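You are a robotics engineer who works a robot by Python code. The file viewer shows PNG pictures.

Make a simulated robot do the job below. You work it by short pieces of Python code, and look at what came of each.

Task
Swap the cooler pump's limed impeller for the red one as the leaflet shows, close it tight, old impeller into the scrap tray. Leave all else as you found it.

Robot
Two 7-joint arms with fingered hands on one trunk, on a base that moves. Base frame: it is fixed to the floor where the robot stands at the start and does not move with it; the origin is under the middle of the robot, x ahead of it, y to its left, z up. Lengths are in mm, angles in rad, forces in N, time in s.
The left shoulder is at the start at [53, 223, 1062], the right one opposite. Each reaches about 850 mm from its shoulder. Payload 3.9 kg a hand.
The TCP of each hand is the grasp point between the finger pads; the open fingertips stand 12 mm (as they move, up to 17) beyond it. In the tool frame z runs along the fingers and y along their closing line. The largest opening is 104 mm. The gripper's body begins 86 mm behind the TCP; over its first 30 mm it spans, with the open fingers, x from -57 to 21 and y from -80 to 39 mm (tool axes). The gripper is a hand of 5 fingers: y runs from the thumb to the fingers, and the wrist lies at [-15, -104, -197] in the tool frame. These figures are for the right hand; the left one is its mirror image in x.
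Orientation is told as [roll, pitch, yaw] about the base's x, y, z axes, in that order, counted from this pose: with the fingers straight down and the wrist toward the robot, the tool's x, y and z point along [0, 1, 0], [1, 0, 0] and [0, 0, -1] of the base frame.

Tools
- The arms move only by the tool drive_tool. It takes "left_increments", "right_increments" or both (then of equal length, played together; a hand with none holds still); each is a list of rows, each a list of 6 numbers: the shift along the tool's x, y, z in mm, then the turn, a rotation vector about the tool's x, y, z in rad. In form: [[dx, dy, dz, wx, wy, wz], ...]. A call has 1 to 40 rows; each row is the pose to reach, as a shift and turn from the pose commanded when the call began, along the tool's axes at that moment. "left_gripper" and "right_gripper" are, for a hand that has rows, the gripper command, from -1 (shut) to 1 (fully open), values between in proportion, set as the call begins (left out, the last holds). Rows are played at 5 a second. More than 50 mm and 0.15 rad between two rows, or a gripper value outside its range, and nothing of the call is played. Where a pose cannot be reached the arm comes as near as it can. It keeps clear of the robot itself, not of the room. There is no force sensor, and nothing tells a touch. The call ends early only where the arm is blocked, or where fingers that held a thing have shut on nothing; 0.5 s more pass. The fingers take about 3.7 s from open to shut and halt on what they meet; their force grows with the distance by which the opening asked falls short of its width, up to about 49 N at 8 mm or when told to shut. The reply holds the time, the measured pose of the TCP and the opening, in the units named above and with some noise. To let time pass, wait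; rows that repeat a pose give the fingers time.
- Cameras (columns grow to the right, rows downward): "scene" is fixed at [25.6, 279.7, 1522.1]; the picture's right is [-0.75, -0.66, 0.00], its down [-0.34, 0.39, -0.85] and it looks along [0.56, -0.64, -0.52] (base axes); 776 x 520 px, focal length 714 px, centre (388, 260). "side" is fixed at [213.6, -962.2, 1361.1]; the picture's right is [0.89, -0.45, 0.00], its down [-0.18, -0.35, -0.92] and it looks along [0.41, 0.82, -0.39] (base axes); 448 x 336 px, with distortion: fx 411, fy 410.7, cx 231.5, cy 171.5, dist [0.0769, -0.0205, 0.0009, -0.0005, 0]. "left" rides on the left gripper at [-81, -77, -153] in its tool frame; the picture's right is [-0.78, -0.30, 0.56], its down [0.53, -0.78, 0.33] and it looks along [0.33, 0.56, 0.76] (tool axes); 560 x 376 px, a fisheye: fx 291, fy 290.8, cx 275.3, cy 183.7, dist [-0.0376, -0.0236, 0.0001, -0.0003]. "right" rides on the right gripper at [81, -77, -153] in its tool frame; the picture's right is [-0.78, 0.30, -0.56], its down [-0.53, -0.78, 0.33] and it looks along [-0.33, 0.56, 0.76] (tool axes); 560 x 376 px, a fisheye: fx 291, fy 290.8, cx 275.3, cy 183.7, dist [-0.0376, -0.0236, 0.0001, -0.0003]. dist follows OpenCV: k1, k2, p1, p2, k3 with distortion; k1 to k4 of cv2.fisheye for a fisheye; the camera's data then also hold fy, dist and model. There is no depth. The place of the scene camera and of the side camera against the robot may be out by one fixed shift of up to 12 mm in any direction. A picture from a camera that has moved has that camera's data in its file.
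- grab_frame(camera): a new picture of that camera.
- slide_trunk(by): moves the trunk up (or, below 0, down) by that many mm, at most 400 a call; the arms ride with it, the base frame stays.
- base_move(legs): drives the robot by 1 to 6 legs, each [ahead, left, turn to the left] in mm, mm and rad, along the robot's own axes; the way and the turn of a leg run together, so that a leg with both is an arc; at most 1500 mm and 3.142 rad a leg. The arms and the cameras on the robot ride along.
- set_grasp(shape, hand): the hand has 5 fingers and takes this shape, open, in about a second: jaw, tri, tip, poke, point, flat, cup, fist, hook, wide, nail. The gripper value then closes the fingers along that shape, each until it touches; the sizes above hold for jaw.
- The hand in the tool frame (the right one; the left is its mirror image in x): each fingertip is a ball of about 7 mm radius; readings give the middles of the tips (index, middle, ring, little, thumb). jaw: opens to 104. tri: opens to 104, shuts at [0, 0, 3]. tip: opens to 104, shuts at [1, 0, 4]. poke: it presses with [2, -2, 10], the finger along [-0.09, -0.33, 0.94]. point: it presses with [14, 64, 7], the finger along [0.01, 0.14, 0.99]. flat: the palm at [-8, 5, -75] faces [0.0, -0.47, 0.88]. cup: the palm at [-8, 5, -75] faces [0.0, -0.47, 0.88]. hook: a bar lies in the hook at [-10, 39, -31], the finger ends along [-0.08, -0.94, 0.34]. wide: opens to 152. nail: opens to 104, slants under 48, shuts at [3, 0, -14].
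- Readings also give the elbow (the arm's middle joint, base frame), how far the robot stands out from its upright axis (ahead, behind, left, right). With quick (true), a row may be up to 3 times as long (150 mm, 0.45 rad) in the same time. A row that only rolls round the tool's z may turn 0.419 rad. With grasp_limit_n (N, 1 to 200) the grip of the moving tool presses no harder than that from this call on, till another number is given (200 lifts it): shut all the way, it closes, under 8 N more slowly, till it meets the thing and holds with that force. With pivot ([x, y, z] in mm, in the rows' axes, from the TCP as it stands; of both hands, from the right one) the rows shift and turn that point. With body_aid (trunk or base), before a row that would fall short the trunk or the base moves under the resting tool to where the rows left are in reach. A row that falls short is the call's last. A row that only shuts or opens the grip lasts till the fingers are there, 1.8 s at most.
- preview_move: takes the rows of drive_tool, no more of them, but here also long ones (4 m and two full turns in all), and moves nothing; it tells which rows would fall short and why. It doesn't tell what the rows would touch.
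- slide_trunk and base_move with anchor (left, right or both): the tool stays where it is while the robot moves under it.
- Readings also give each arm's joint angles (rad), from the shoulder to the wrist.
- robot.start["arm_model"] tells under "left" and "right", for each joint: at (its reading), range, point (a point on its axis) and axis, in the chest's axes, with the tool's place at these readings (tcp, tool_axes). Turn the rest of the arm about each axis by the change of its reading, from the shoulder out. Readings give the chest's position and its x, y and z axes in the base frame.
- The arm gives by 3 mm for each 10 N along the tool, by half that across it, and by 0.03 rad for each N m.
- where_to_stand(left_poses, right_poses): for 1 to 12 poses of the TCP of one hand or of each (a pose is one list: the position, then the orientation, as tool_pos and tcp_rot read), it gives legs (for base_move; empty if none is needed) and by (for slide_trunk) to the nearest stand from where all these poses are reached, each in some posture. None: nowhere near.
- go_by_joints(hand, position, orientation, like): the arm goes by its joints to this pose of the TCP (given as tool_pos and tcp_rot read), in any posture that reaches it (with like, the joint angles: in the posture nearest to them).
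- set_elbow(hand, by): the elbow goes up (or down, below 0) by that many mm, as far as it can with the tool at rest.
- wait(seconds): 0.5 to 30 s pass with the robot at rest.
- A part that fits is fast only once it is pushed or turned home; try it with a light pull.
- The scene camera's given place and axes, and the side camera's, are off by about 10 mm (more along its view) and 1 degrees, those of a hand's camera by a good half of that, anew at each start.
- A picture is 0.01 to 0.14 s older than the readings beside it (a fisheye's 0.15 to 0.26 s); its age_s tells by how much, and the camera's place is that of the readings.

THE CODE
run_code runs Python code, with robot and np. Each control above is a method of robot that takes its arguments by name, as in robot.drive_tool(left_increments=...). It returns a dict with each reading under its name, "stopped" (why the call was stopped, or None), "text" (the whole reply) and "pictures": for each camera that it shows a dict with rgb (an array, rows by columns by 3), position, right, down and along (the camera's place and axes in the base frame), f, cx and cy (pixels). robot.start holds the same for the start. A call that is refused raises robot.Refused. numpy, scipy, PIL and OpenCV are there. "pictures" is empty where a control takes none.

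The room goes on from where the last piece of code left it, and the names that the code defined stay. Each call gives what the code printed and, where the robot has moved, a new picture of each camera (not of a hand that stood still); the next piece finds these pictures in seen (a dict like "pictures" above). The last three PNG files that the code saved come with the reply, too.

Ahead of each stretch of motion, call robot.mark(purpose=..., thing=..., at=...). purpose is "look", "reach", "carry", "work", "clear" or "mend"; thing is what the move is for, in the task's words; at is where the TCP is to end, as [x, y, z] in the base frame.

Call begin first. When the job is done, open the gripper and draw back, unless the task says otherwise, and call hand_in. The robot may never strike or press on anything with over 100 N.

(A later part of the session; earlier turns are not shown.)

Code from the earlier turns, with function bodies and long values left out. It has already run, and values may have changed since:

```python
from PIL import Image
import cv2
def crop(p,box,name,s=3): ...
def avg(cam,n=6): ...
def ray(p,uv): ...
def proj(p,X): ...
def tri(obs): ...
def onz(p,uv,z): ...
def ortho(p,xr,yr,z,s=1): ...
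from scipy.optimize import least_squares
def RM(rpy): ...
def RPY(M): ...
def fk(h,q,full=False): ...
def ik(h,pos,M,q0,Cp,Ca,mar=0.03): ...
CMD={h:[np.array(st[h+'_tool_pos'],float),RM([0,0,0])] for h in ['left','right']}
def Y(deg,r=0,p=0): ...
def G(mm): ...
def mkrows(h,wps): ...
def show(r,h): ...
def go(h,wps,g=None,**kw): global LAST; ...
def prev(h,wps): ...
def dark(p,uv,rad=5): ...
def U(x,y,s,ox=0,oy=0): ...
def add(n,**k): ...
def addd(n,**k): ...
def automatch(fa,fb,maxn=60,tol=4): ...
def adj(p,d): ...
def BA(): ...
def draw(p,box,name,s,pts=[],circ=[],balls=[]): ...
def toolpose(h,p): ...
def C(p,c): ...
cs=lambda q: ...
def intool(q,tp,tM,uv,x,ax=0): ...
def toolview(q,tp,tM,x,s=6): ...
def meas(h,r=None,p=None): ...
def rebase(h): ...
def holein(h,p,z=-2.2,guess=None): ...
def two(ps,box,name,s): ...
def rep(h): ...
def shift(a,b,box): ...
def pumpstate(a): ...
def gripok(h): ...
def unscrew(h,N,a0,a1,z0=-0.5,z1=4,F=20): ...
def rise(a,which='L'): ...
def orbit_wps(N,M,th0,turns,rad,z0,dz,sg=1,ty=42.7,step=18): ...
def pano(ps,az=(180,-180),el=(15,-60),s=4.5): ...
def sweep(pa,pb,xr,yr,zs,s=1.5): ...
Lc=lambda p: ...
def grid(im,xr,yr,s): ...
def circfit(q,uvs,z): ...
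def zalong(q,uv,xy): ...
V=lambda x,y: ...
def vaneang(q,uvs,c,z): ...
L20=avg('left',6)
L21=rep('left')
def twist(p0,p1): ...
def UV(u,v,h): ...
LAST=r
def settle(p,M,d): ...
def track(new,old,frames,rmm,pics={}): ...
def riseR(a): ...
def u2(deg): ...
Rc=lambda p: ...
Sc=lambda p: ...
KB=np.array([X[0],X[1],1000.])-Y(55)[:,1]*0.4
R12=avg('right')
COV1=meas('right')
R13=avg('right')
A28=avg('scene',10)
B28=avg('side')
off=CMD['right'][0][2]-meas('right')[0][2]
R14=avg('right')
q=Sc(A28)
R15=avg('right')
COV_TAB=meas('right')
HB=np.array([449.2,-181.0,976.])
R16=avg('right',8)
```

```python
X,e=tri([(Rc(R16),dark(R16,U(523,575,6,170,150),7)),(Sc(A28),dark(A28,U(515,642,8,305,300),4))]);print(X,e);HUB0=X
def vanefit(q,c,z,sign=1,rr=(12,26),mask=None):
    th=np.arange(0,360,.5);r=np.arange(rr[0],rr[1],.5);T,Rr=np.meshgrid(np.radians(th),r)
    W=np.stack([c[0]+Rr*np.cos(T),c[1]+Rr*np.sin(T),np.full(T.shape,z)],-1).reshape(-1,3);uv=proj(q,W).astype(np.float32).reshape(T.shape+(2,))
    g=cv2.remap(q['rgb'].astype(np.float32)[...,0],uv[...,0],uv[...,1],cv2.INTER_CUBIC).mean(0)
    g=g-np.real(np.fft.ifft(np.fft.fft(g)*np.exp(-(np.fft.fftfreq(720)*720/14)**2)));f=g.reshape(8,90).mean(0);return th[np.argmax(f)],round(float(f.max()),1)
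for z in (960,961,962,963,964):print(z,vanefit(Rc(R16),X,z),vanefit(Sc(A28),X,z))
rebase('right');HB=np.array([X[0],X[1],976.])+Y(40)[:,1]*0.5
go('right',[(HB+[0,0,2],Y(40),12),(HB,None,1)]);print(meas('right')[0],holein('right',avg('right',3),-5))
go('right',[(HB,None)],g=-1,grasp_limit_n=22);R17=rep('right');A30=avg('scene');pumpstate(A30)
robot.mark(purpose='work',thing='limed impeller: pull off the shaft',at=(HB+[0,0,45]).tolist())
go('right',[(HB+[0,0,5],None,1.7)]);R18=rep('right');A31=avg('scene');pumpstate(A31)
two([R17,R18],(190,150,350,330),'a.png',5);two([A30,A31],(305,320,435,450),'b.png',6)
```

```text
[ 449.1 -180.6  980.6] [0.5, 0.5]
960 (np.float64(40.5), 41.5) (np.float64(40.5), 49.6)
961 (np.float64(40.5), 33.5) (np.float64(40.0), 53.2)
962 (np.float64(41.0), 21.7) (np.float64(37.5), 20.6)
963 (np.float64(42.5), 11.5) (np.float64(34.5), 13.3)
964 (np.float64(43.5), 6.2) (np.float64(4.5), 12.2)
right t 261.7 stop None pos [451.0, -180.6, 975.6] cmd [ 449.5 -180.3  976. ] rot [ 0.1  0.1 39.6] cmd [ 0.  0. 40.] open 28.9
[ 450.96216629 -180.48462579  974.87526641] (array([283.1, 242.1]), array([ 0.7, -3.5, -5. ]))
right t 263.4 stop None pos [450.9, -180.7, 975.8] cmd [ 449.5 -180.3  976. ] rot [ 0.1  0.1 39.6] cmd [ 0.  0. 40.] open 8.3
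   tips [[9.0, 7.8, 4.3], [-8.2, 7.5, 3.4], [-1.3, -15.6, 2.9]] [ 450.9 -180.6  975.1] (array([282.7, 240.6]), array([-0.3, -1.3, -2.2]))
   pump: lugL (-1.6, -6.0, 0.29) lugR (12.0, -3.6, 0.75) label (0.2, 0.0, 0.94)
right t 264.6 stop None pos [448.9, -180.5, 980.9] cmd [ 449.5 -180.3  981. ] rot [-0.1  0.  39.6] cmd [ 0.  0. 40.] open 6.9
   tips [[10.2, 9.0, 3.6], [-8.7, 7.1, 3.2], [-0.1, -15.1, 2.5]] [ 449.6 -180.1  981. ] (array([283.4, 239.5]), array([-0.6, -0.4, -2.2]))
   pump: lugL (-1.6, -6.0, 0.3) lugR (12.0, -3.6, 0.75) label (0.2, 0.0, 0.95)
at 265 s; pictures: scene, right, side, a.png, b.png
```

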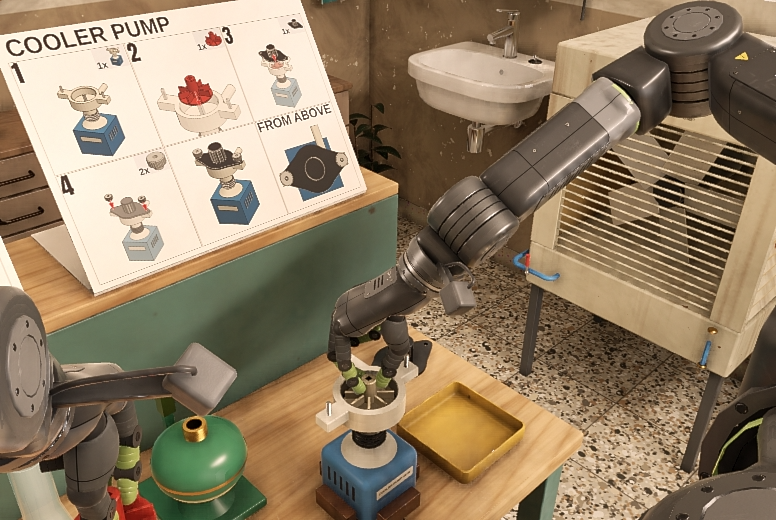

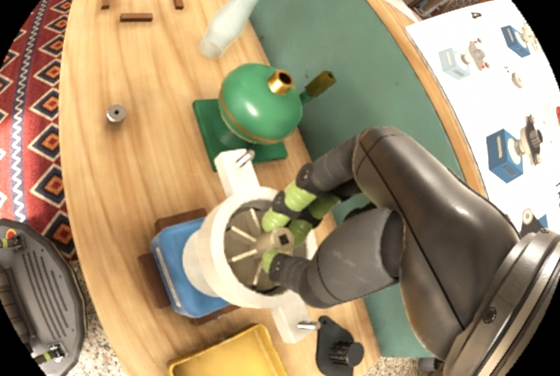

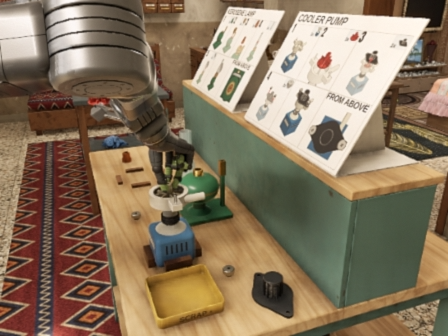

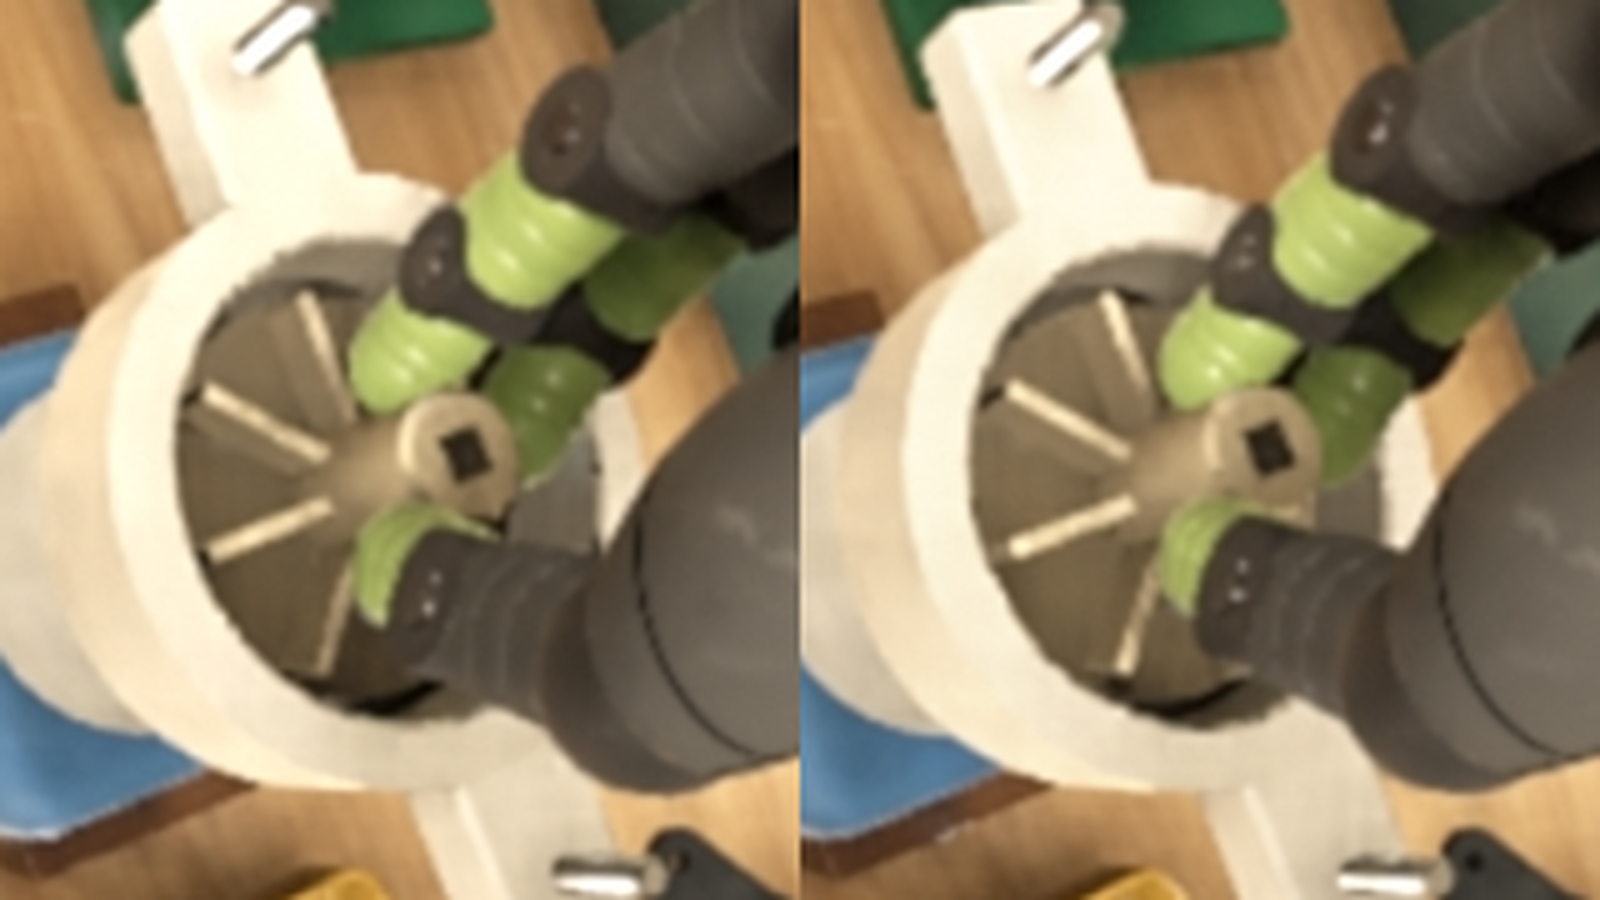

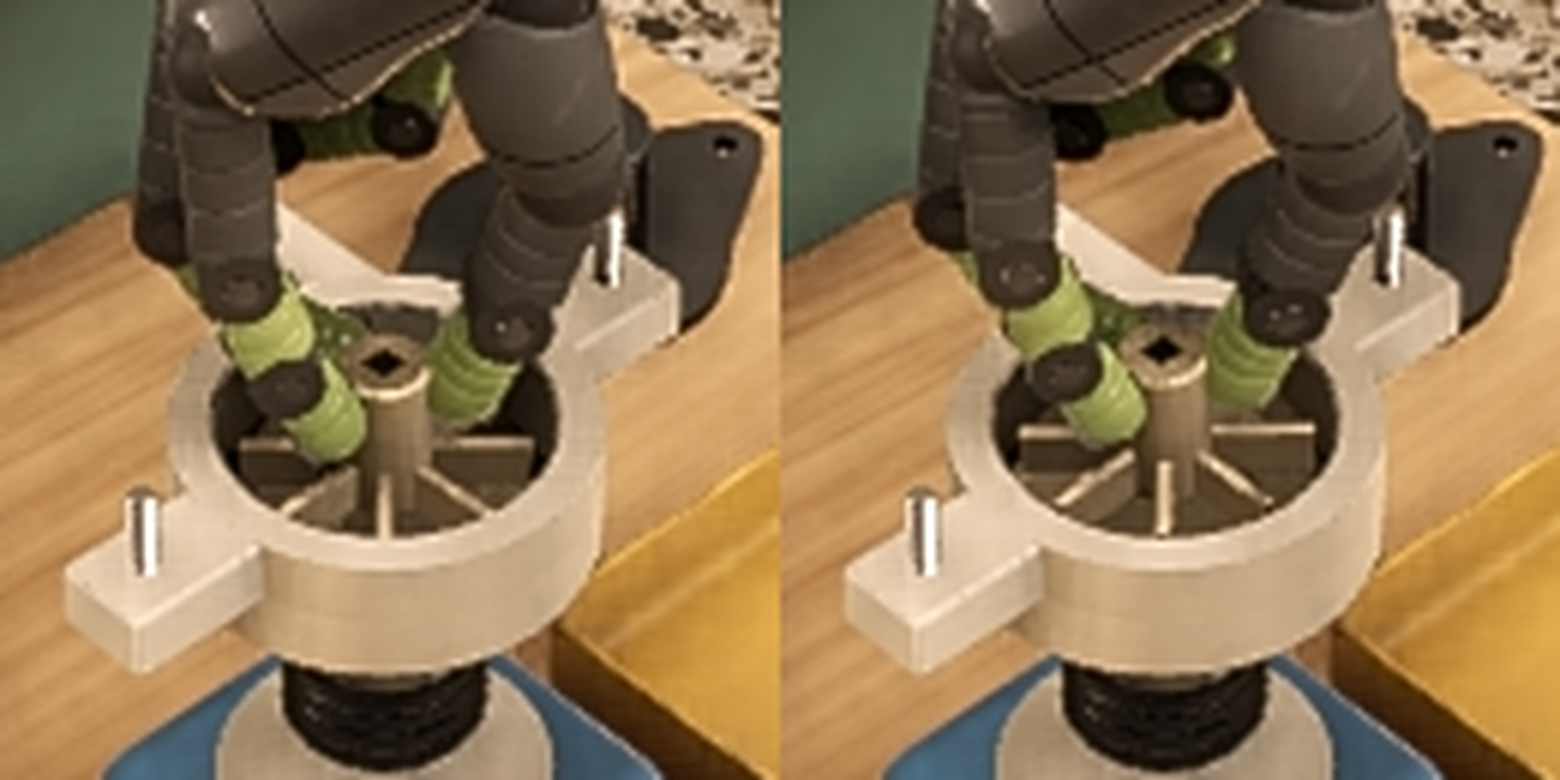

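```python
go('right',[(HB+[0,0,30],None,5),(HB+[0,0,52],None,11)])
robot.mark(purpose='carry',thing='limed impeller to the scrap tray',at=[420,-336,830])
go('right',settle([425,-300,1025],Y(28),[-0.2,-1,0]));R19=avg('right',8);A32=avg('scene',10)
go('right',[([420,-338,990],Y(25),30),([420,-336,860],None,44),([420,-336,837],None,12),([420,-336,835],None,1)]);rep('right')
off=CMD['right'][0][2]-meas('right')[0][2]
for z in [829,826.5,824]:
    go('right',[([420,-336,z+off],None,2.5)]);lag=meas('right')[0][2]-z;print('lag',lag);p=rep('right')
    if lag>1.2:break
A33=avg('scene',10)
crop(R19,(140,60,300,240),'a.png',6);crop(A33,(305,330,435,450),'b.png',9);crop(p,(150,100,400,376),'c.png',3)
```

```text
right t 266.5 stop None pos [450.3, -179.4, 1029.5] cmd [ 449.5 -180.3 1028. ] rot [ 0.   0.1 39.6] cmd [ 0.  0. 40.] open 7.7
right t 267.9 stop None pos [424.4, -299.5, 1025.1] cmd [ 425. -300. 1025.] rot [ 0.1  0.2 28. ] cmd [ 0.  0. 28.] open 6.6
right t 270.0 stop None pos [419.2, -334.4, 835.2] cmd [ 420. -336.  835.] rot [-0.1  0.  24.8] cmd [ 0.  0. 25.] open 7.5
   tips [[6.4, 7.9, 3.4], [-10.0, 8.4, 2.9], [-0.8, -17.1, 3.0]] [ 420.1 -333.7  835.2] (array([283. , 241.9]), array([-0.8, -2. , -2.2]))
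right t 271.1 stop None pos [419.0, -334.8, 833.5] cmd [ 420.  -336.   828.8] rot [-0.3 -0.1 24.8] cmd [ 0.  0. 25.] open 7.8
lag 4.428037704226881
   tips [[8.0, 8.2, 4.0], [-10.0, 8.4, 2.9], [-0.8, -17.1, 3.0]] [ 419.6 -334.9  833.4] (array([283.6, 241.9]), array([-1.2, -1.9, -2.2]))
at 271 s; pictures: scene, right, side, a.png, b.png, c.png
```

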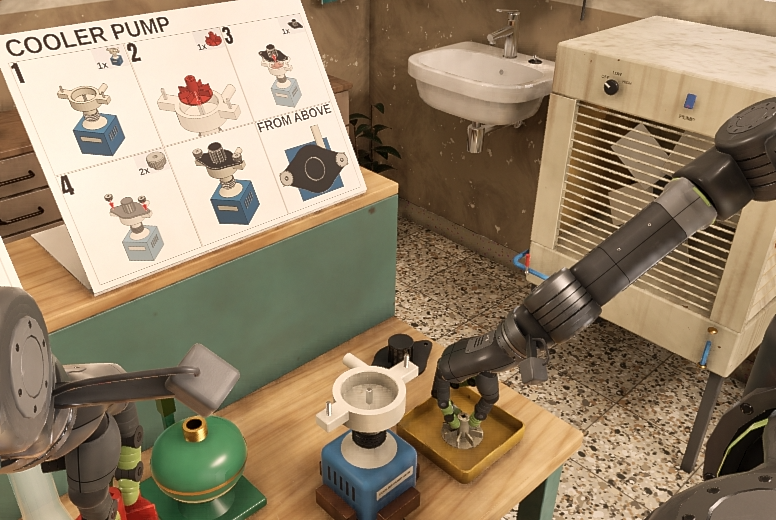

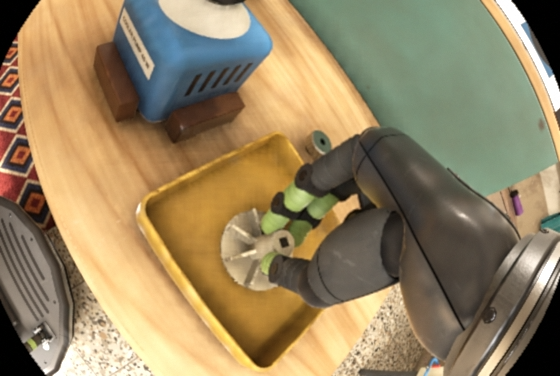

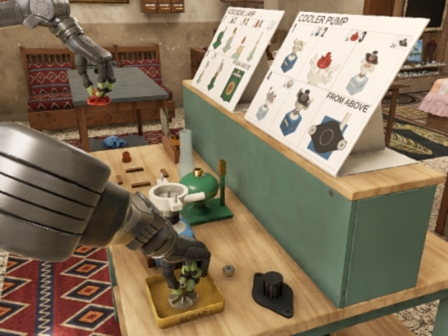

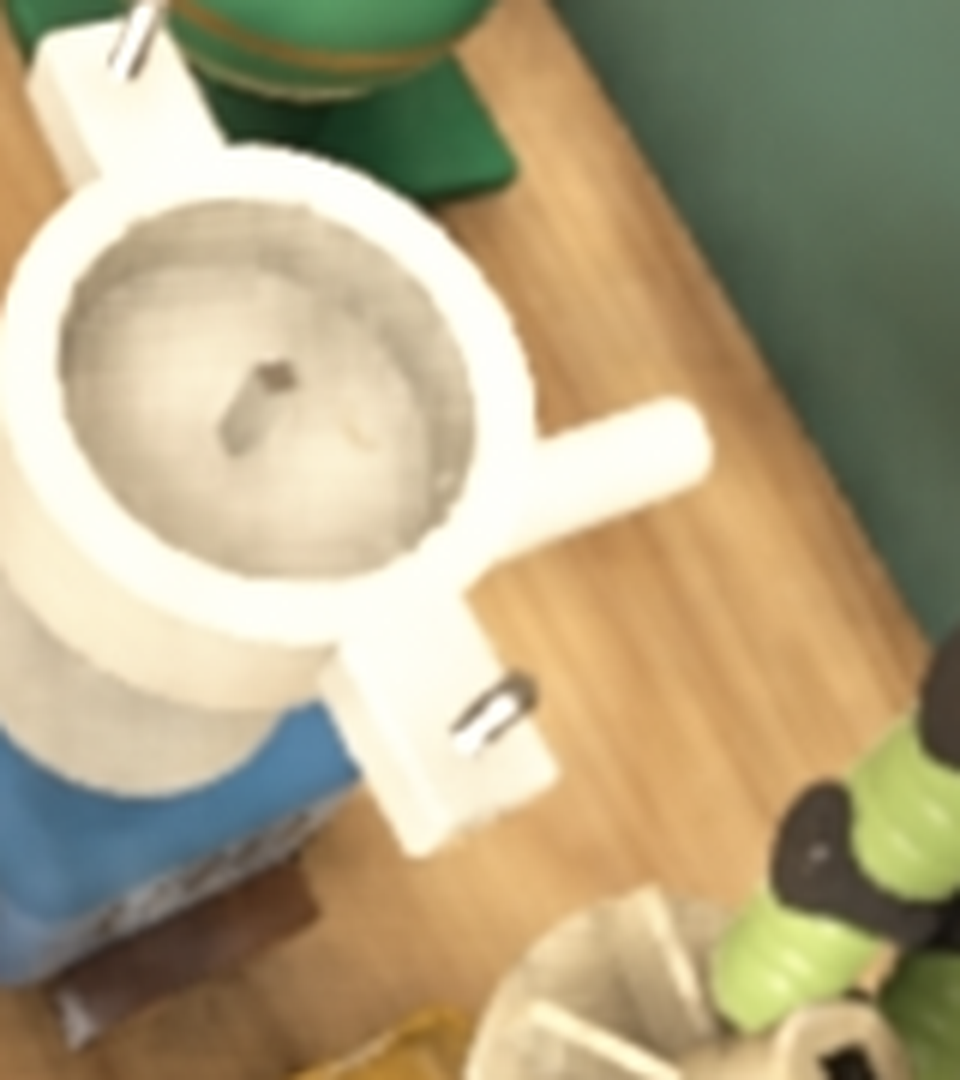

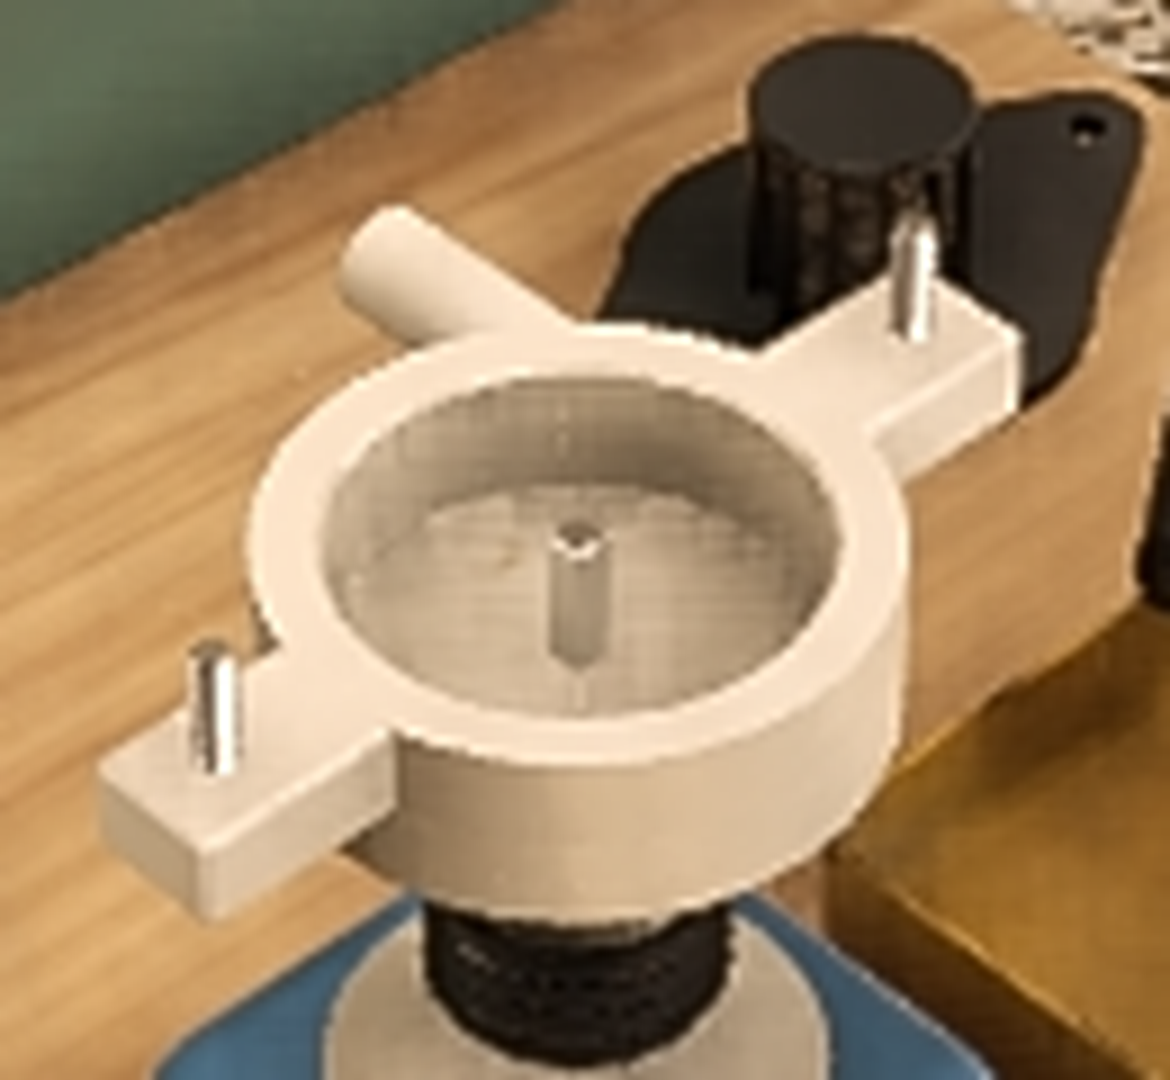

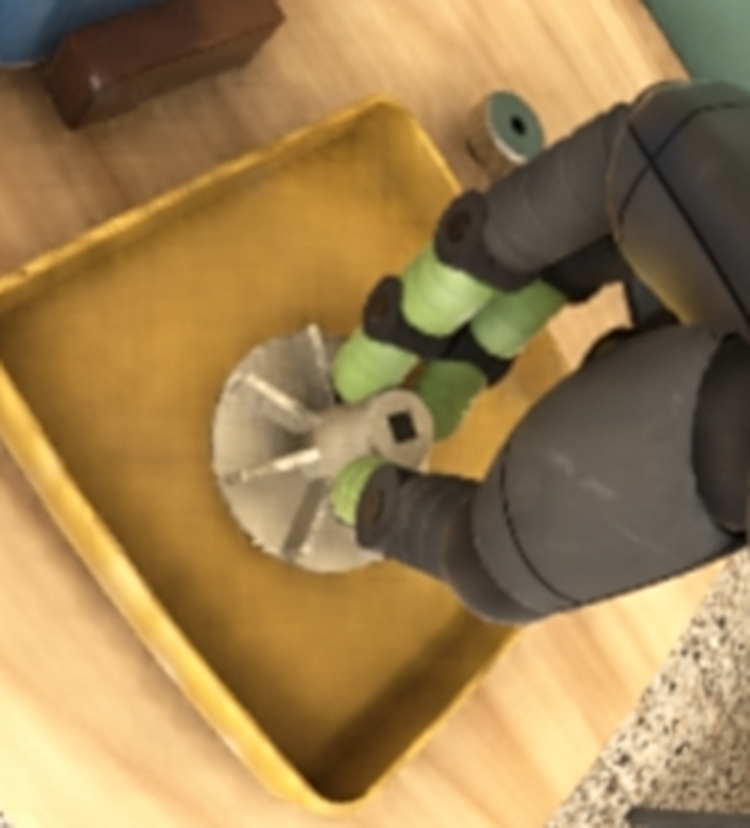

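```python
robot.mark(purpose='clear',thing='limed impeller',at=[560,-400,930])
go('right',[([420,-336,833],None)]*6,g=G(40))
assert LAST['right_opening']>26
go('right',[([420,-336,865],None,16)]);go('right',[([480,-380,915],Y(40),35),([560,-400,930],Y(55),35)],g=G(58))
rebase('left');L24=avg('left',8);tp,tM=toolpose('left',L24);q=Lc(L24);print(tp,np.degrees(RPY(tM)))
uv=holein('left',L24,-6)[0]
print('shaft',tri([(Rc(R19),U(277,376,6,140,60)),(Sc(A33),U(578,533,9,305,330))]),'base',tri([(Rc(R19),U(241,432,6,140,60)),(Sc(A33),U(578,655,9,305,330))]))
ctr=tp+tM@[1.5,0,14]
for dz in (11,12,13,14,15,16):print(dz,vanefit(q,ctr,tp[2]-dz))
Image.fromarray(np.hstack([ortho(q,(ctr[0]-40,ctr[0]+40),(ctr[1]-40,ctr[1]+40),z,10) for z in (tp[2]+6,tp[2]-14)])).save('a.png')
Image.fromarray(np.hstack([ortho(p,(429,469),(-201,-161),z,14) for p,z in ((Rc(R16),980.6),(Rc(R19),966),(Sc(A33),966))])).save('b.png')
prev('left',[([440,-100,1060],Y(29.5),45),([449,-181,1020],None),([449,-181,975],None)])
```

```text
right t 272.8 stop None pos [418.8, -335.3, 833.0] cmd [ 420. -336.  833.] rot [-0.1  0.1 24.8] cmd [ 0.  0. 25.] open 39.4
right t 273.8 stop None pos [420.1, -334.3, 865.5] cmd [ 420. -336.  865.] rot [-0.2  0.1 24.8] cmd [ 0.  0. 25.] open 39.4
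right t 275.8 stop None pos [559.8, -402.1, 931.0] cmd [ 560. -400.  930.] rot [ 0.3  0.2 54.9] cmd [ 0.  0. 55.] open 57.2
[ 381.08599492  151.57423656 1121.64899652] [  0.67588509   0.16635722 -41.64109695]
shaft (array([ 450.2, -182. ,  965.5]), [1.0, 1.0]) base (array([ 450.2, -181.3,  946.1]), [0.1, 0.1])
11 (np.float64(1.5), 3.3)
12 (np.float64(18.0), 3.9)
13 (np.float64(17.5), 5.1)
14 (np.float64(40.5), 5.1)
15 (np.float64(39.0), 5.1)
16 (np.float64(37.5), 4.8)
every row is in reach
left fingertips at the last pose, as now bent (base frame): [[458.0, -184.0, 973.0], [452.0, -167.0, 973.0], [430.0, -160.0, 1043.0], [424.0, -150.0, 1047.0], [434.0, -187.0, 974.0]]
at 276 s; pictures: scene, right, side, a.png, b.png
```

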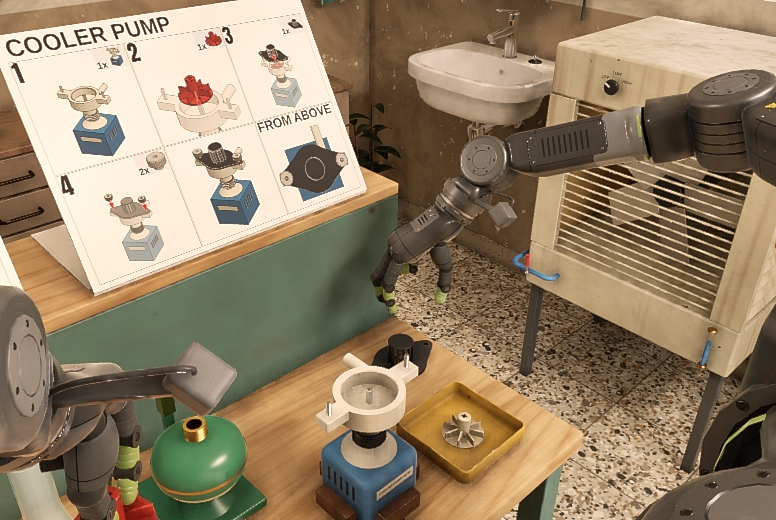

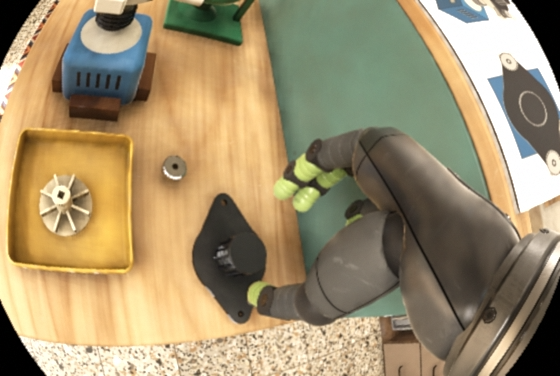

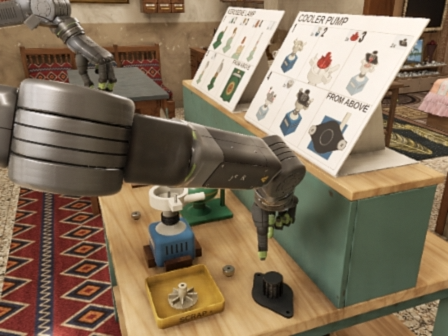

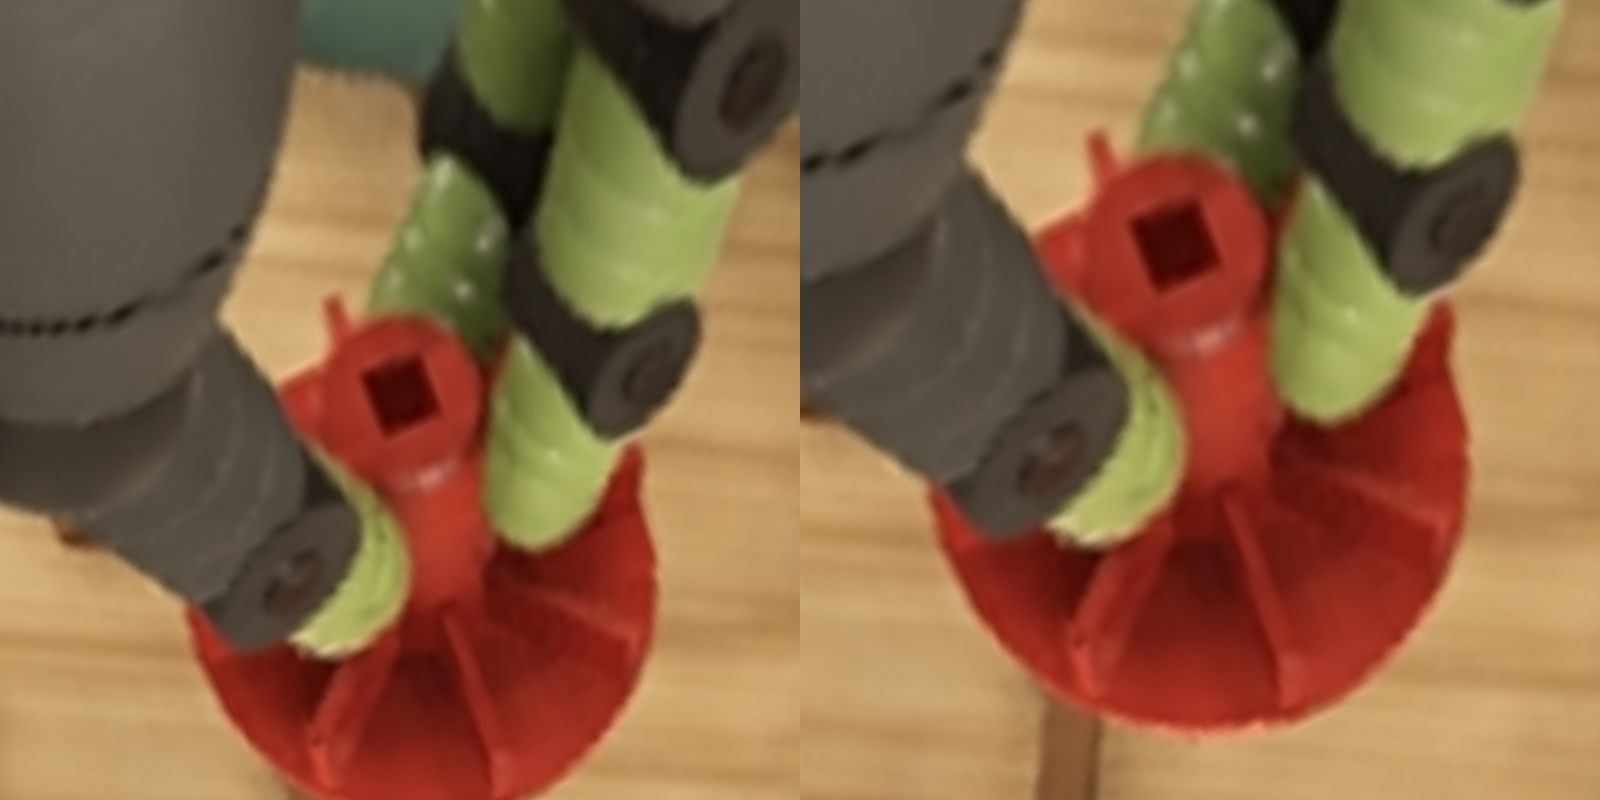

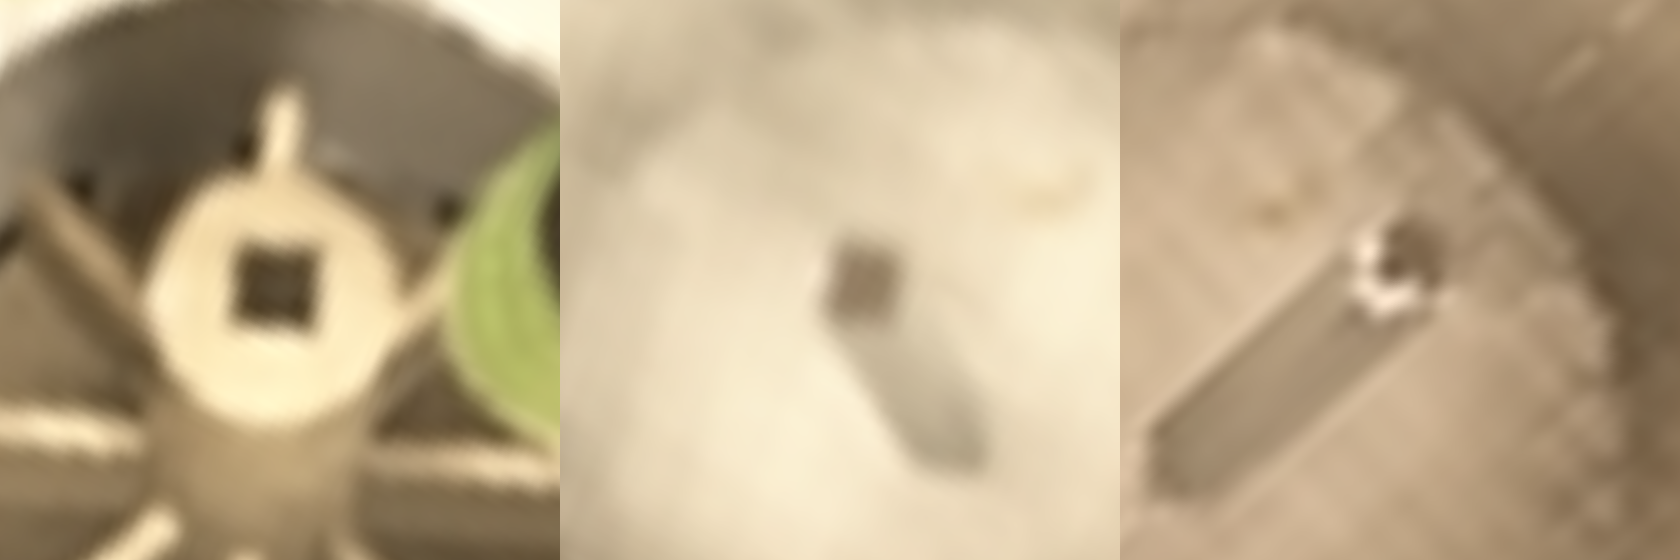

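```python
robot.mark(purpose='carry',thing='red impeller onto the shaft',at=[449,-182,976])
Mi=Y(26);SH=np.array([449.8,-181.3])
tgt=np.r_[SH,1008]-Mi@[1.5,0,0]
go('left',[([432,-80,1065],Y(12),45),(tgt+[0,8,22],Mi,35)]+settle(tgt,Mi,[0,-.3,-1]))
L25=avg('left',8);A34=avg('scene',8);print(meas('left')[0],LAST['left_joint angles'])
crop(L25,(210,150,400,340),'a.png',6);crop(A34,(305,310,435,450),'b.png',8)
```

```text
left t 279.4 stop None pos [447.6, -179.6, 1009.0] cmd [ 450.5 -182.6 1008. ] rot [-0.2  0.  25.8] cmd [ 0.  0. 26.] open 9.4
[ 448.19658499 -180.18845887 1008.60505893] [1.456, 0.131, -1.637, 1.702, 0.871, -1.785, 2.032]
at 279 s; pictures: scene, left, side, a.png, b.png
```

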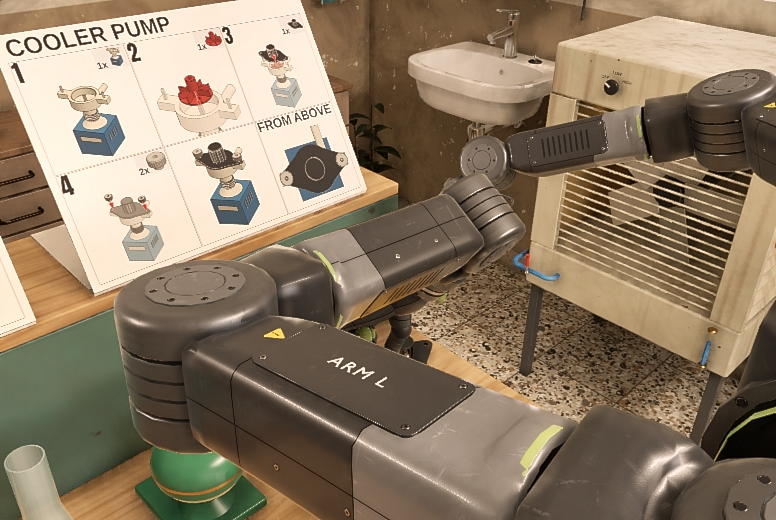

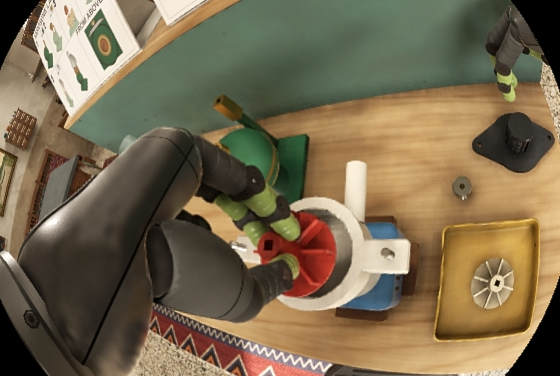

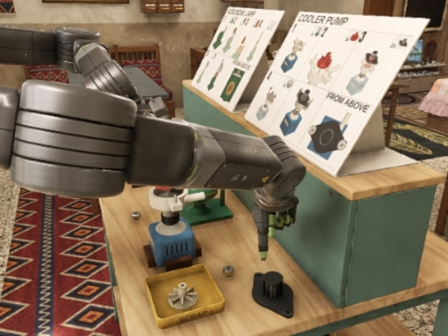

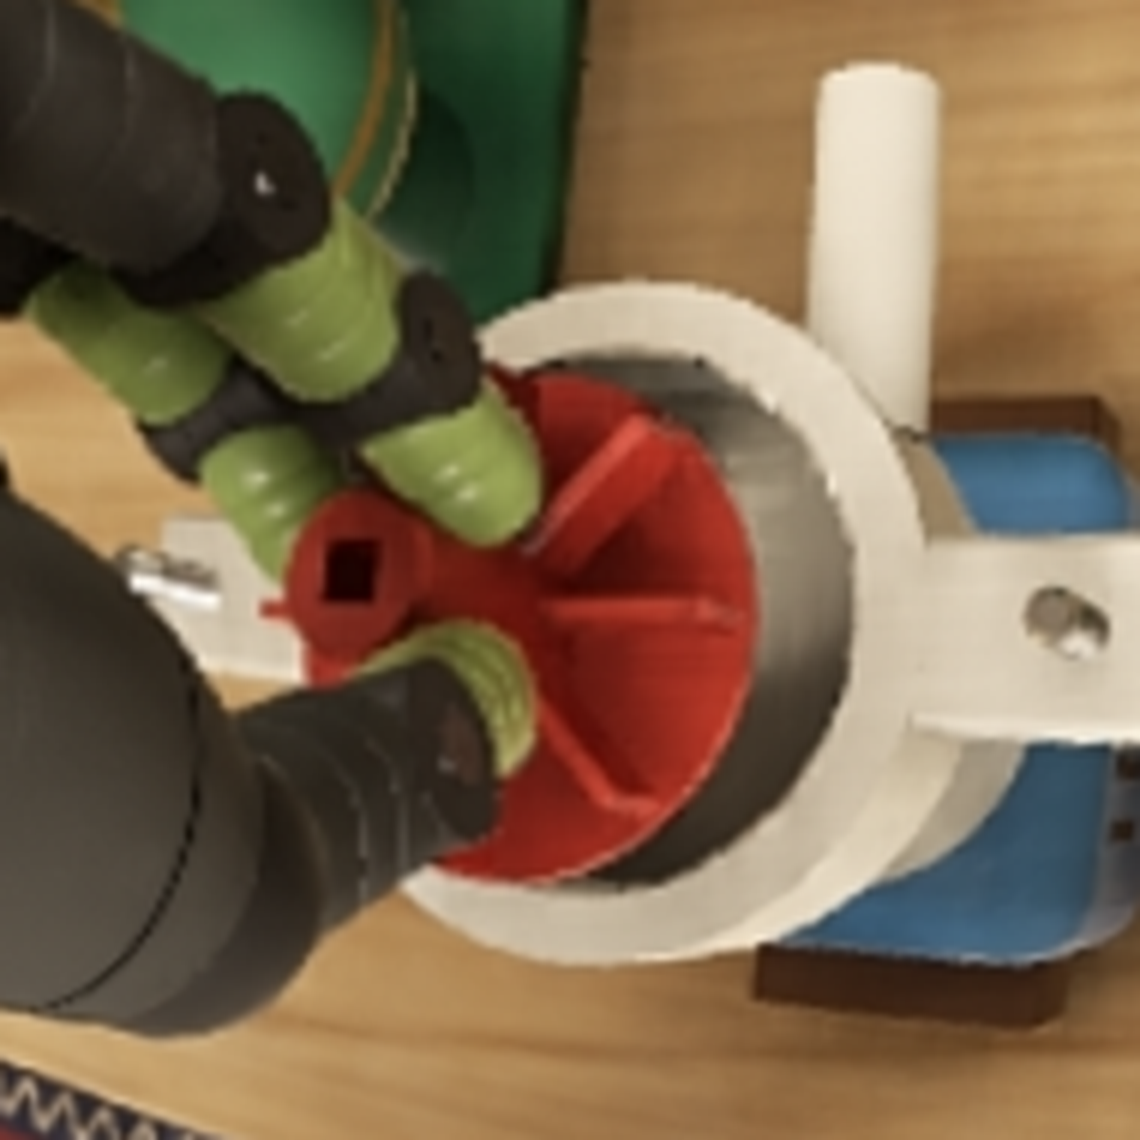

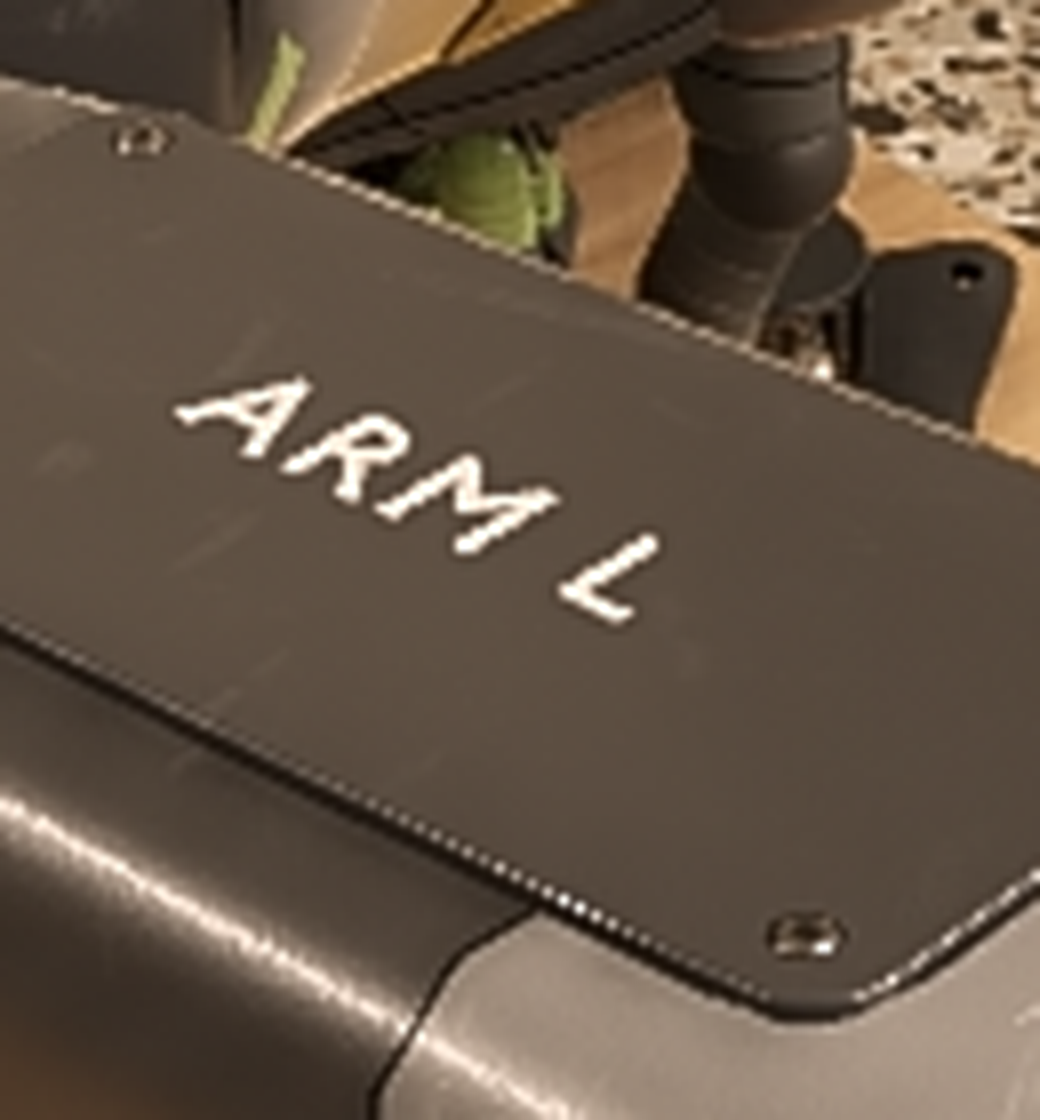

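```python
def edgefit(q,c,z,r,angs,chan,sgn,w=3.5,fixr=None):
    g=chan(q['rgb'].astype(np.float32));c=np.array(c[:2],float)
    for it in range(2):
        rs=np.arange(r-w,r+w,0.1);Pn=[]
        for a in np.radians(angs):
            W=np.c_[c[0]+rs*np.cos(a),c[1]+rs*np.sin(a),np.full(len(rs),z)];uv=proj(q,W).astype(np.float32)
            from scipy.ndimage import map_coordinates,gaussian_filter1d
            v=map_coordinates(g,[uv[:,1],uv[:,0]],order=1);dv=gaussian_filter1d(v,4,order=1,mode='nearest');dv=abs(dv) if sgn==0 else dv*sgn
            Pn.append(W[np.argmax(dv),:2])
        Pn=np.array(Pn)
        s=least_squares(lambda x:np.r_[np.hypot(*(Pn-x[:2]).T)-x[2],0 if fixr is None else 100*(x[2]-fixr)],np.r_[c,fixr or r],loss='soft_l1',f_scale=0.2);c,r=s.x[:2],s.x[2];w=min(w,2.5)
    return c.round(2),round(float(r),2),round(float(np.median(abs(s.fun))),2)
red=lambda a:(a[...,0]-a[...,1])/(a[...,0]+a[...,1]+20);lum=lambda a:a[...,2]
def impstate(p,zd=24):
    q=Lc(p);tp,tM=toolpose('left',p)
    d=edgefit(q,tp,tp[2]-zd,29,np.arange(185,345,4),red,-1);
    ri=edgefit(q,SH,969,33.5,np.arange(195,345,4),lum,1,w=2.5);ro=edgefit(q,SH,969,42,np.r_[150:195:3,315:375:3],lum,-1)
    top=onz(q,holein('left',p,-6)[0],tp[2]-zd+30.7)
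    print('tp',tp.round(1),'disc',d,'top',top,'rim in',ri,'out',ro);return d,ri,ro,top
for zd in (22,24,26):impstate(L25,zd)
print('on bench',edgefit(Lc(L20),[1028.4,390.2],802,29,np.arange(30,170,4),red,-1),edgefit(Lc(L21),[1028.4,390.2],802,29,np.arange(30,170,4),red,-1),toolpose('left',L21)[0],onz(Lc(L21),holein('left',L21,-6)[0],832.7))
print('scene rim',edgefit(Sc(A33),SH,969,33.5,np.arange(0,360,5),lum,1),edgefit(Rc(R19),SH,969,33.5,np.arange(0,360,5),lum,1))
print('studs',onz(Lc(L25),U(1047,613,6,210,150),985),onz(Lc(L25),U(1085,637,6,210,150),969),onz(Lc(L25),U(208,588,6,210,150),969))
tp,tM=toolpose('left',L25)
Image.fromarray(ortho(Lc(L25),(410,490),(-265,-125),tp[2]-13,11)).save('a.png')
```

```text
tp [ 448.8 -180.8 1008.2] disc (array([ 447.52, -180.59]), 28.33, 0.32) top [ 448.6 -180.2 1016.9] rim in (array([ 450.34, -180.74]), 33.0, 0.15) out (array([ 450.54, -180.57]), 41.6, 0.1)
tp [ 448.8 -180.8 1008.2] disc (array([ 447.85, -179.44]), 28.69, 0.33) top [ 448.9 -178.7 1014.9] rim in (array([ 450.34, -180.74]), 33.0, 0.15) out (array([ 450.54, -180.57]), 41.6, 0.1)
tp [ 448.8 -180.8 1008.2] disc (array([ 448.12, -178.24]), 29.03, 0.32) top [ 449.3 -177.3 1012.9] rim in (array([ 450.34, -180.74]), 33.0, 0.15) out (array([ 450.54, -180.57]), 41.6, 0.1)
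on bench (array([1027.93,  390.96]), 28.48, 0.09) (array([1029.61,  391.42]), 28.49, 0.1) [1028.70740309  391.54802706  826.52337681] [1029.7  390.4  832.7]
scene rim (array([ 447.45, -178.32]), 32.55, 0.19) (array([ 446.19, -183.75]), 32.09, 0.12)
studs [ 446.3 -239.3  985. ] [ 445.5 -239.9  969. ] [ 455.3 -121.6  969. ]
at 279 s; pictures: a.png
```

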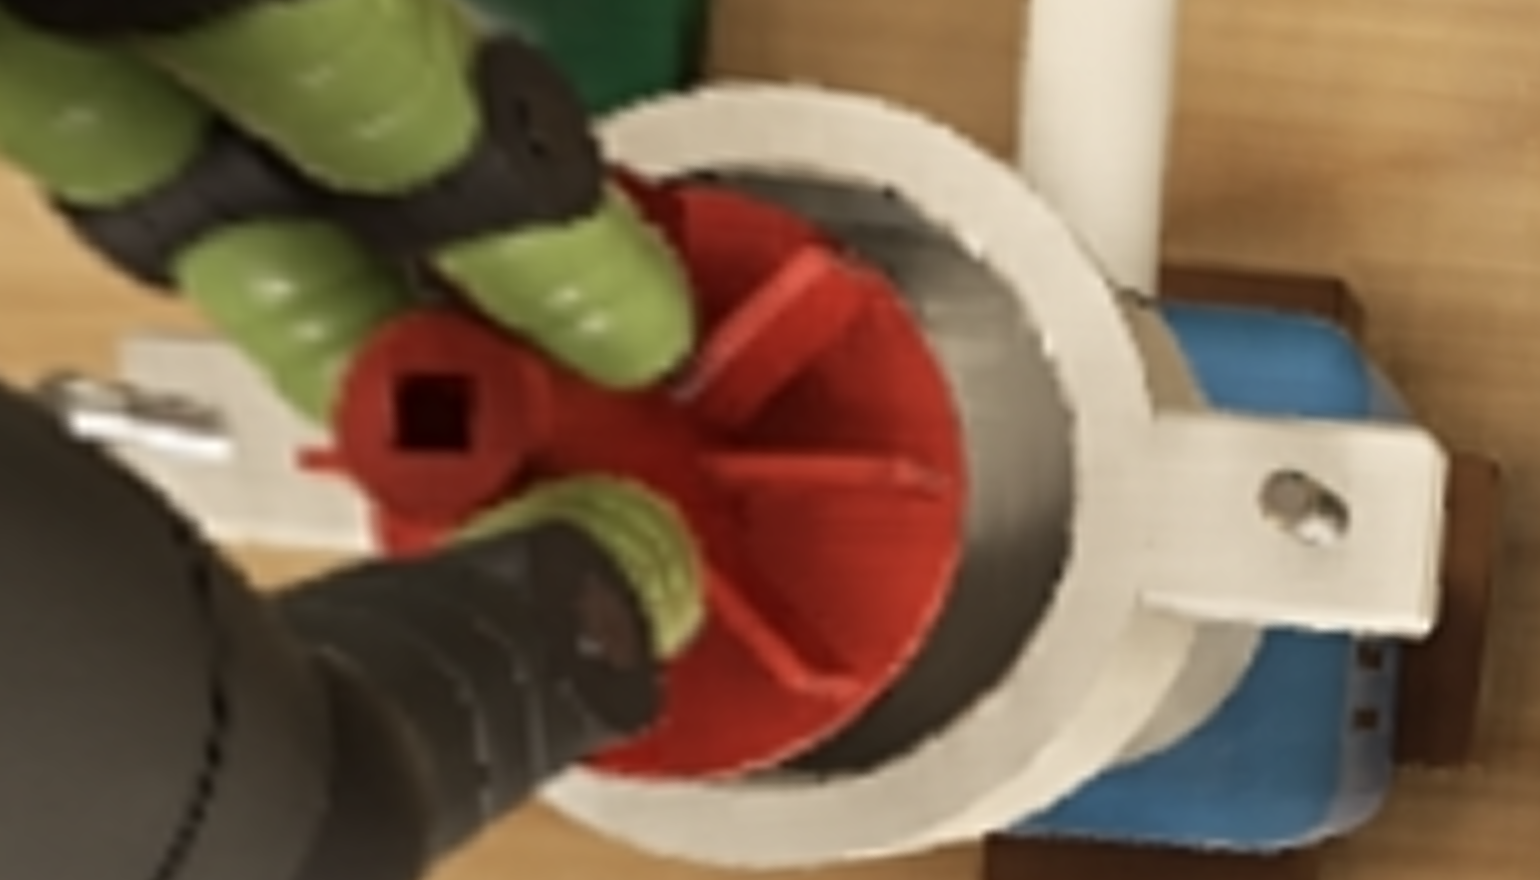

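```python
def impstate(p,zd=21.5,zr=967):
    q=Lc(p);tp,tM=toolpose('left',p)
    d=edgefit(q,tp,tp[2]-zd,28,np.r_[180:212:3,228:260:3,282:305:3,325:345:3],red,-1);d2=edgefit(q,d[0],tp[2]-zd,28,np.r_[180:212:3,228:260:3,282:305:3,325:345:3],red,-1,fixr=28)
    ri=edgefit(q,SH,zr,33.5,np.arange(195,345,4),lum,1,w=3);ro=edgefit(q,SH,zr,42,np.r_[150:195:3,315:375:3],lum,-1)
    top=onz(q,holein('left',p,-6)[0],tp[2]-zd+30)
    print('tp',tp.round(1),'disc',d,d2,'top',top,'rim in',ri,'out',ro,'need',((ri[0]+ro[0])/2-d2[0]).round(2));return (ri[0]+ro[0])/2-d2[0]
need=impstate(L25)
Mi=Y(21.8);c=CMD['left'][0]+[need[0],need[1],-11]
go('left',[(c+[0,0,2],Mi,4),(c,None,0.7)]);L26=avg('left',8);need=impstate(L26)
tp,tM=toolpose('left',L26);Image.fromarray(ortho(Lc(L26),(410,490),(-265,-125),tp[2]-11,11)).save('a.png')
```

```text
tp [ 448.8 -180.8 1008.2] disc (array([ 447.54, -180.78]), 28.24, 0.22) (array([ 447.48, -181.14]), 28.0, 0.32) top [ 448.6 -180.  1016.7] rim in (array([ 450.65, -179.69]), 33.36, 0.17) out (array([ 450.83, -179.54]), 42.06, 0.08) need [3.26 1.52]
left t 281.1 stop None pos [449.5, -179.8, 999.0] cmd [ 453.7 -181.1  997. ] rot [ 0.1  0.1 21.7] cmd [ 0.   0.  21.8] open 8.6
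tp [ 451.6 -180.   998.6] disc (array([ 449.52, -179.6 ]), 29.7, 0.29) (array([ 448.7 , -181.56]), 28.0, 0.22) top [ 450.7 -179.6 1007.1] rim in (array([ 450.4 , -180.47]), 33.29, 0.15) out (array([ 450.45, -180.18]), 41.96, 0.09) need [1.72 1.24]
at 281 s; pictures: scene, left, side, a.png
```

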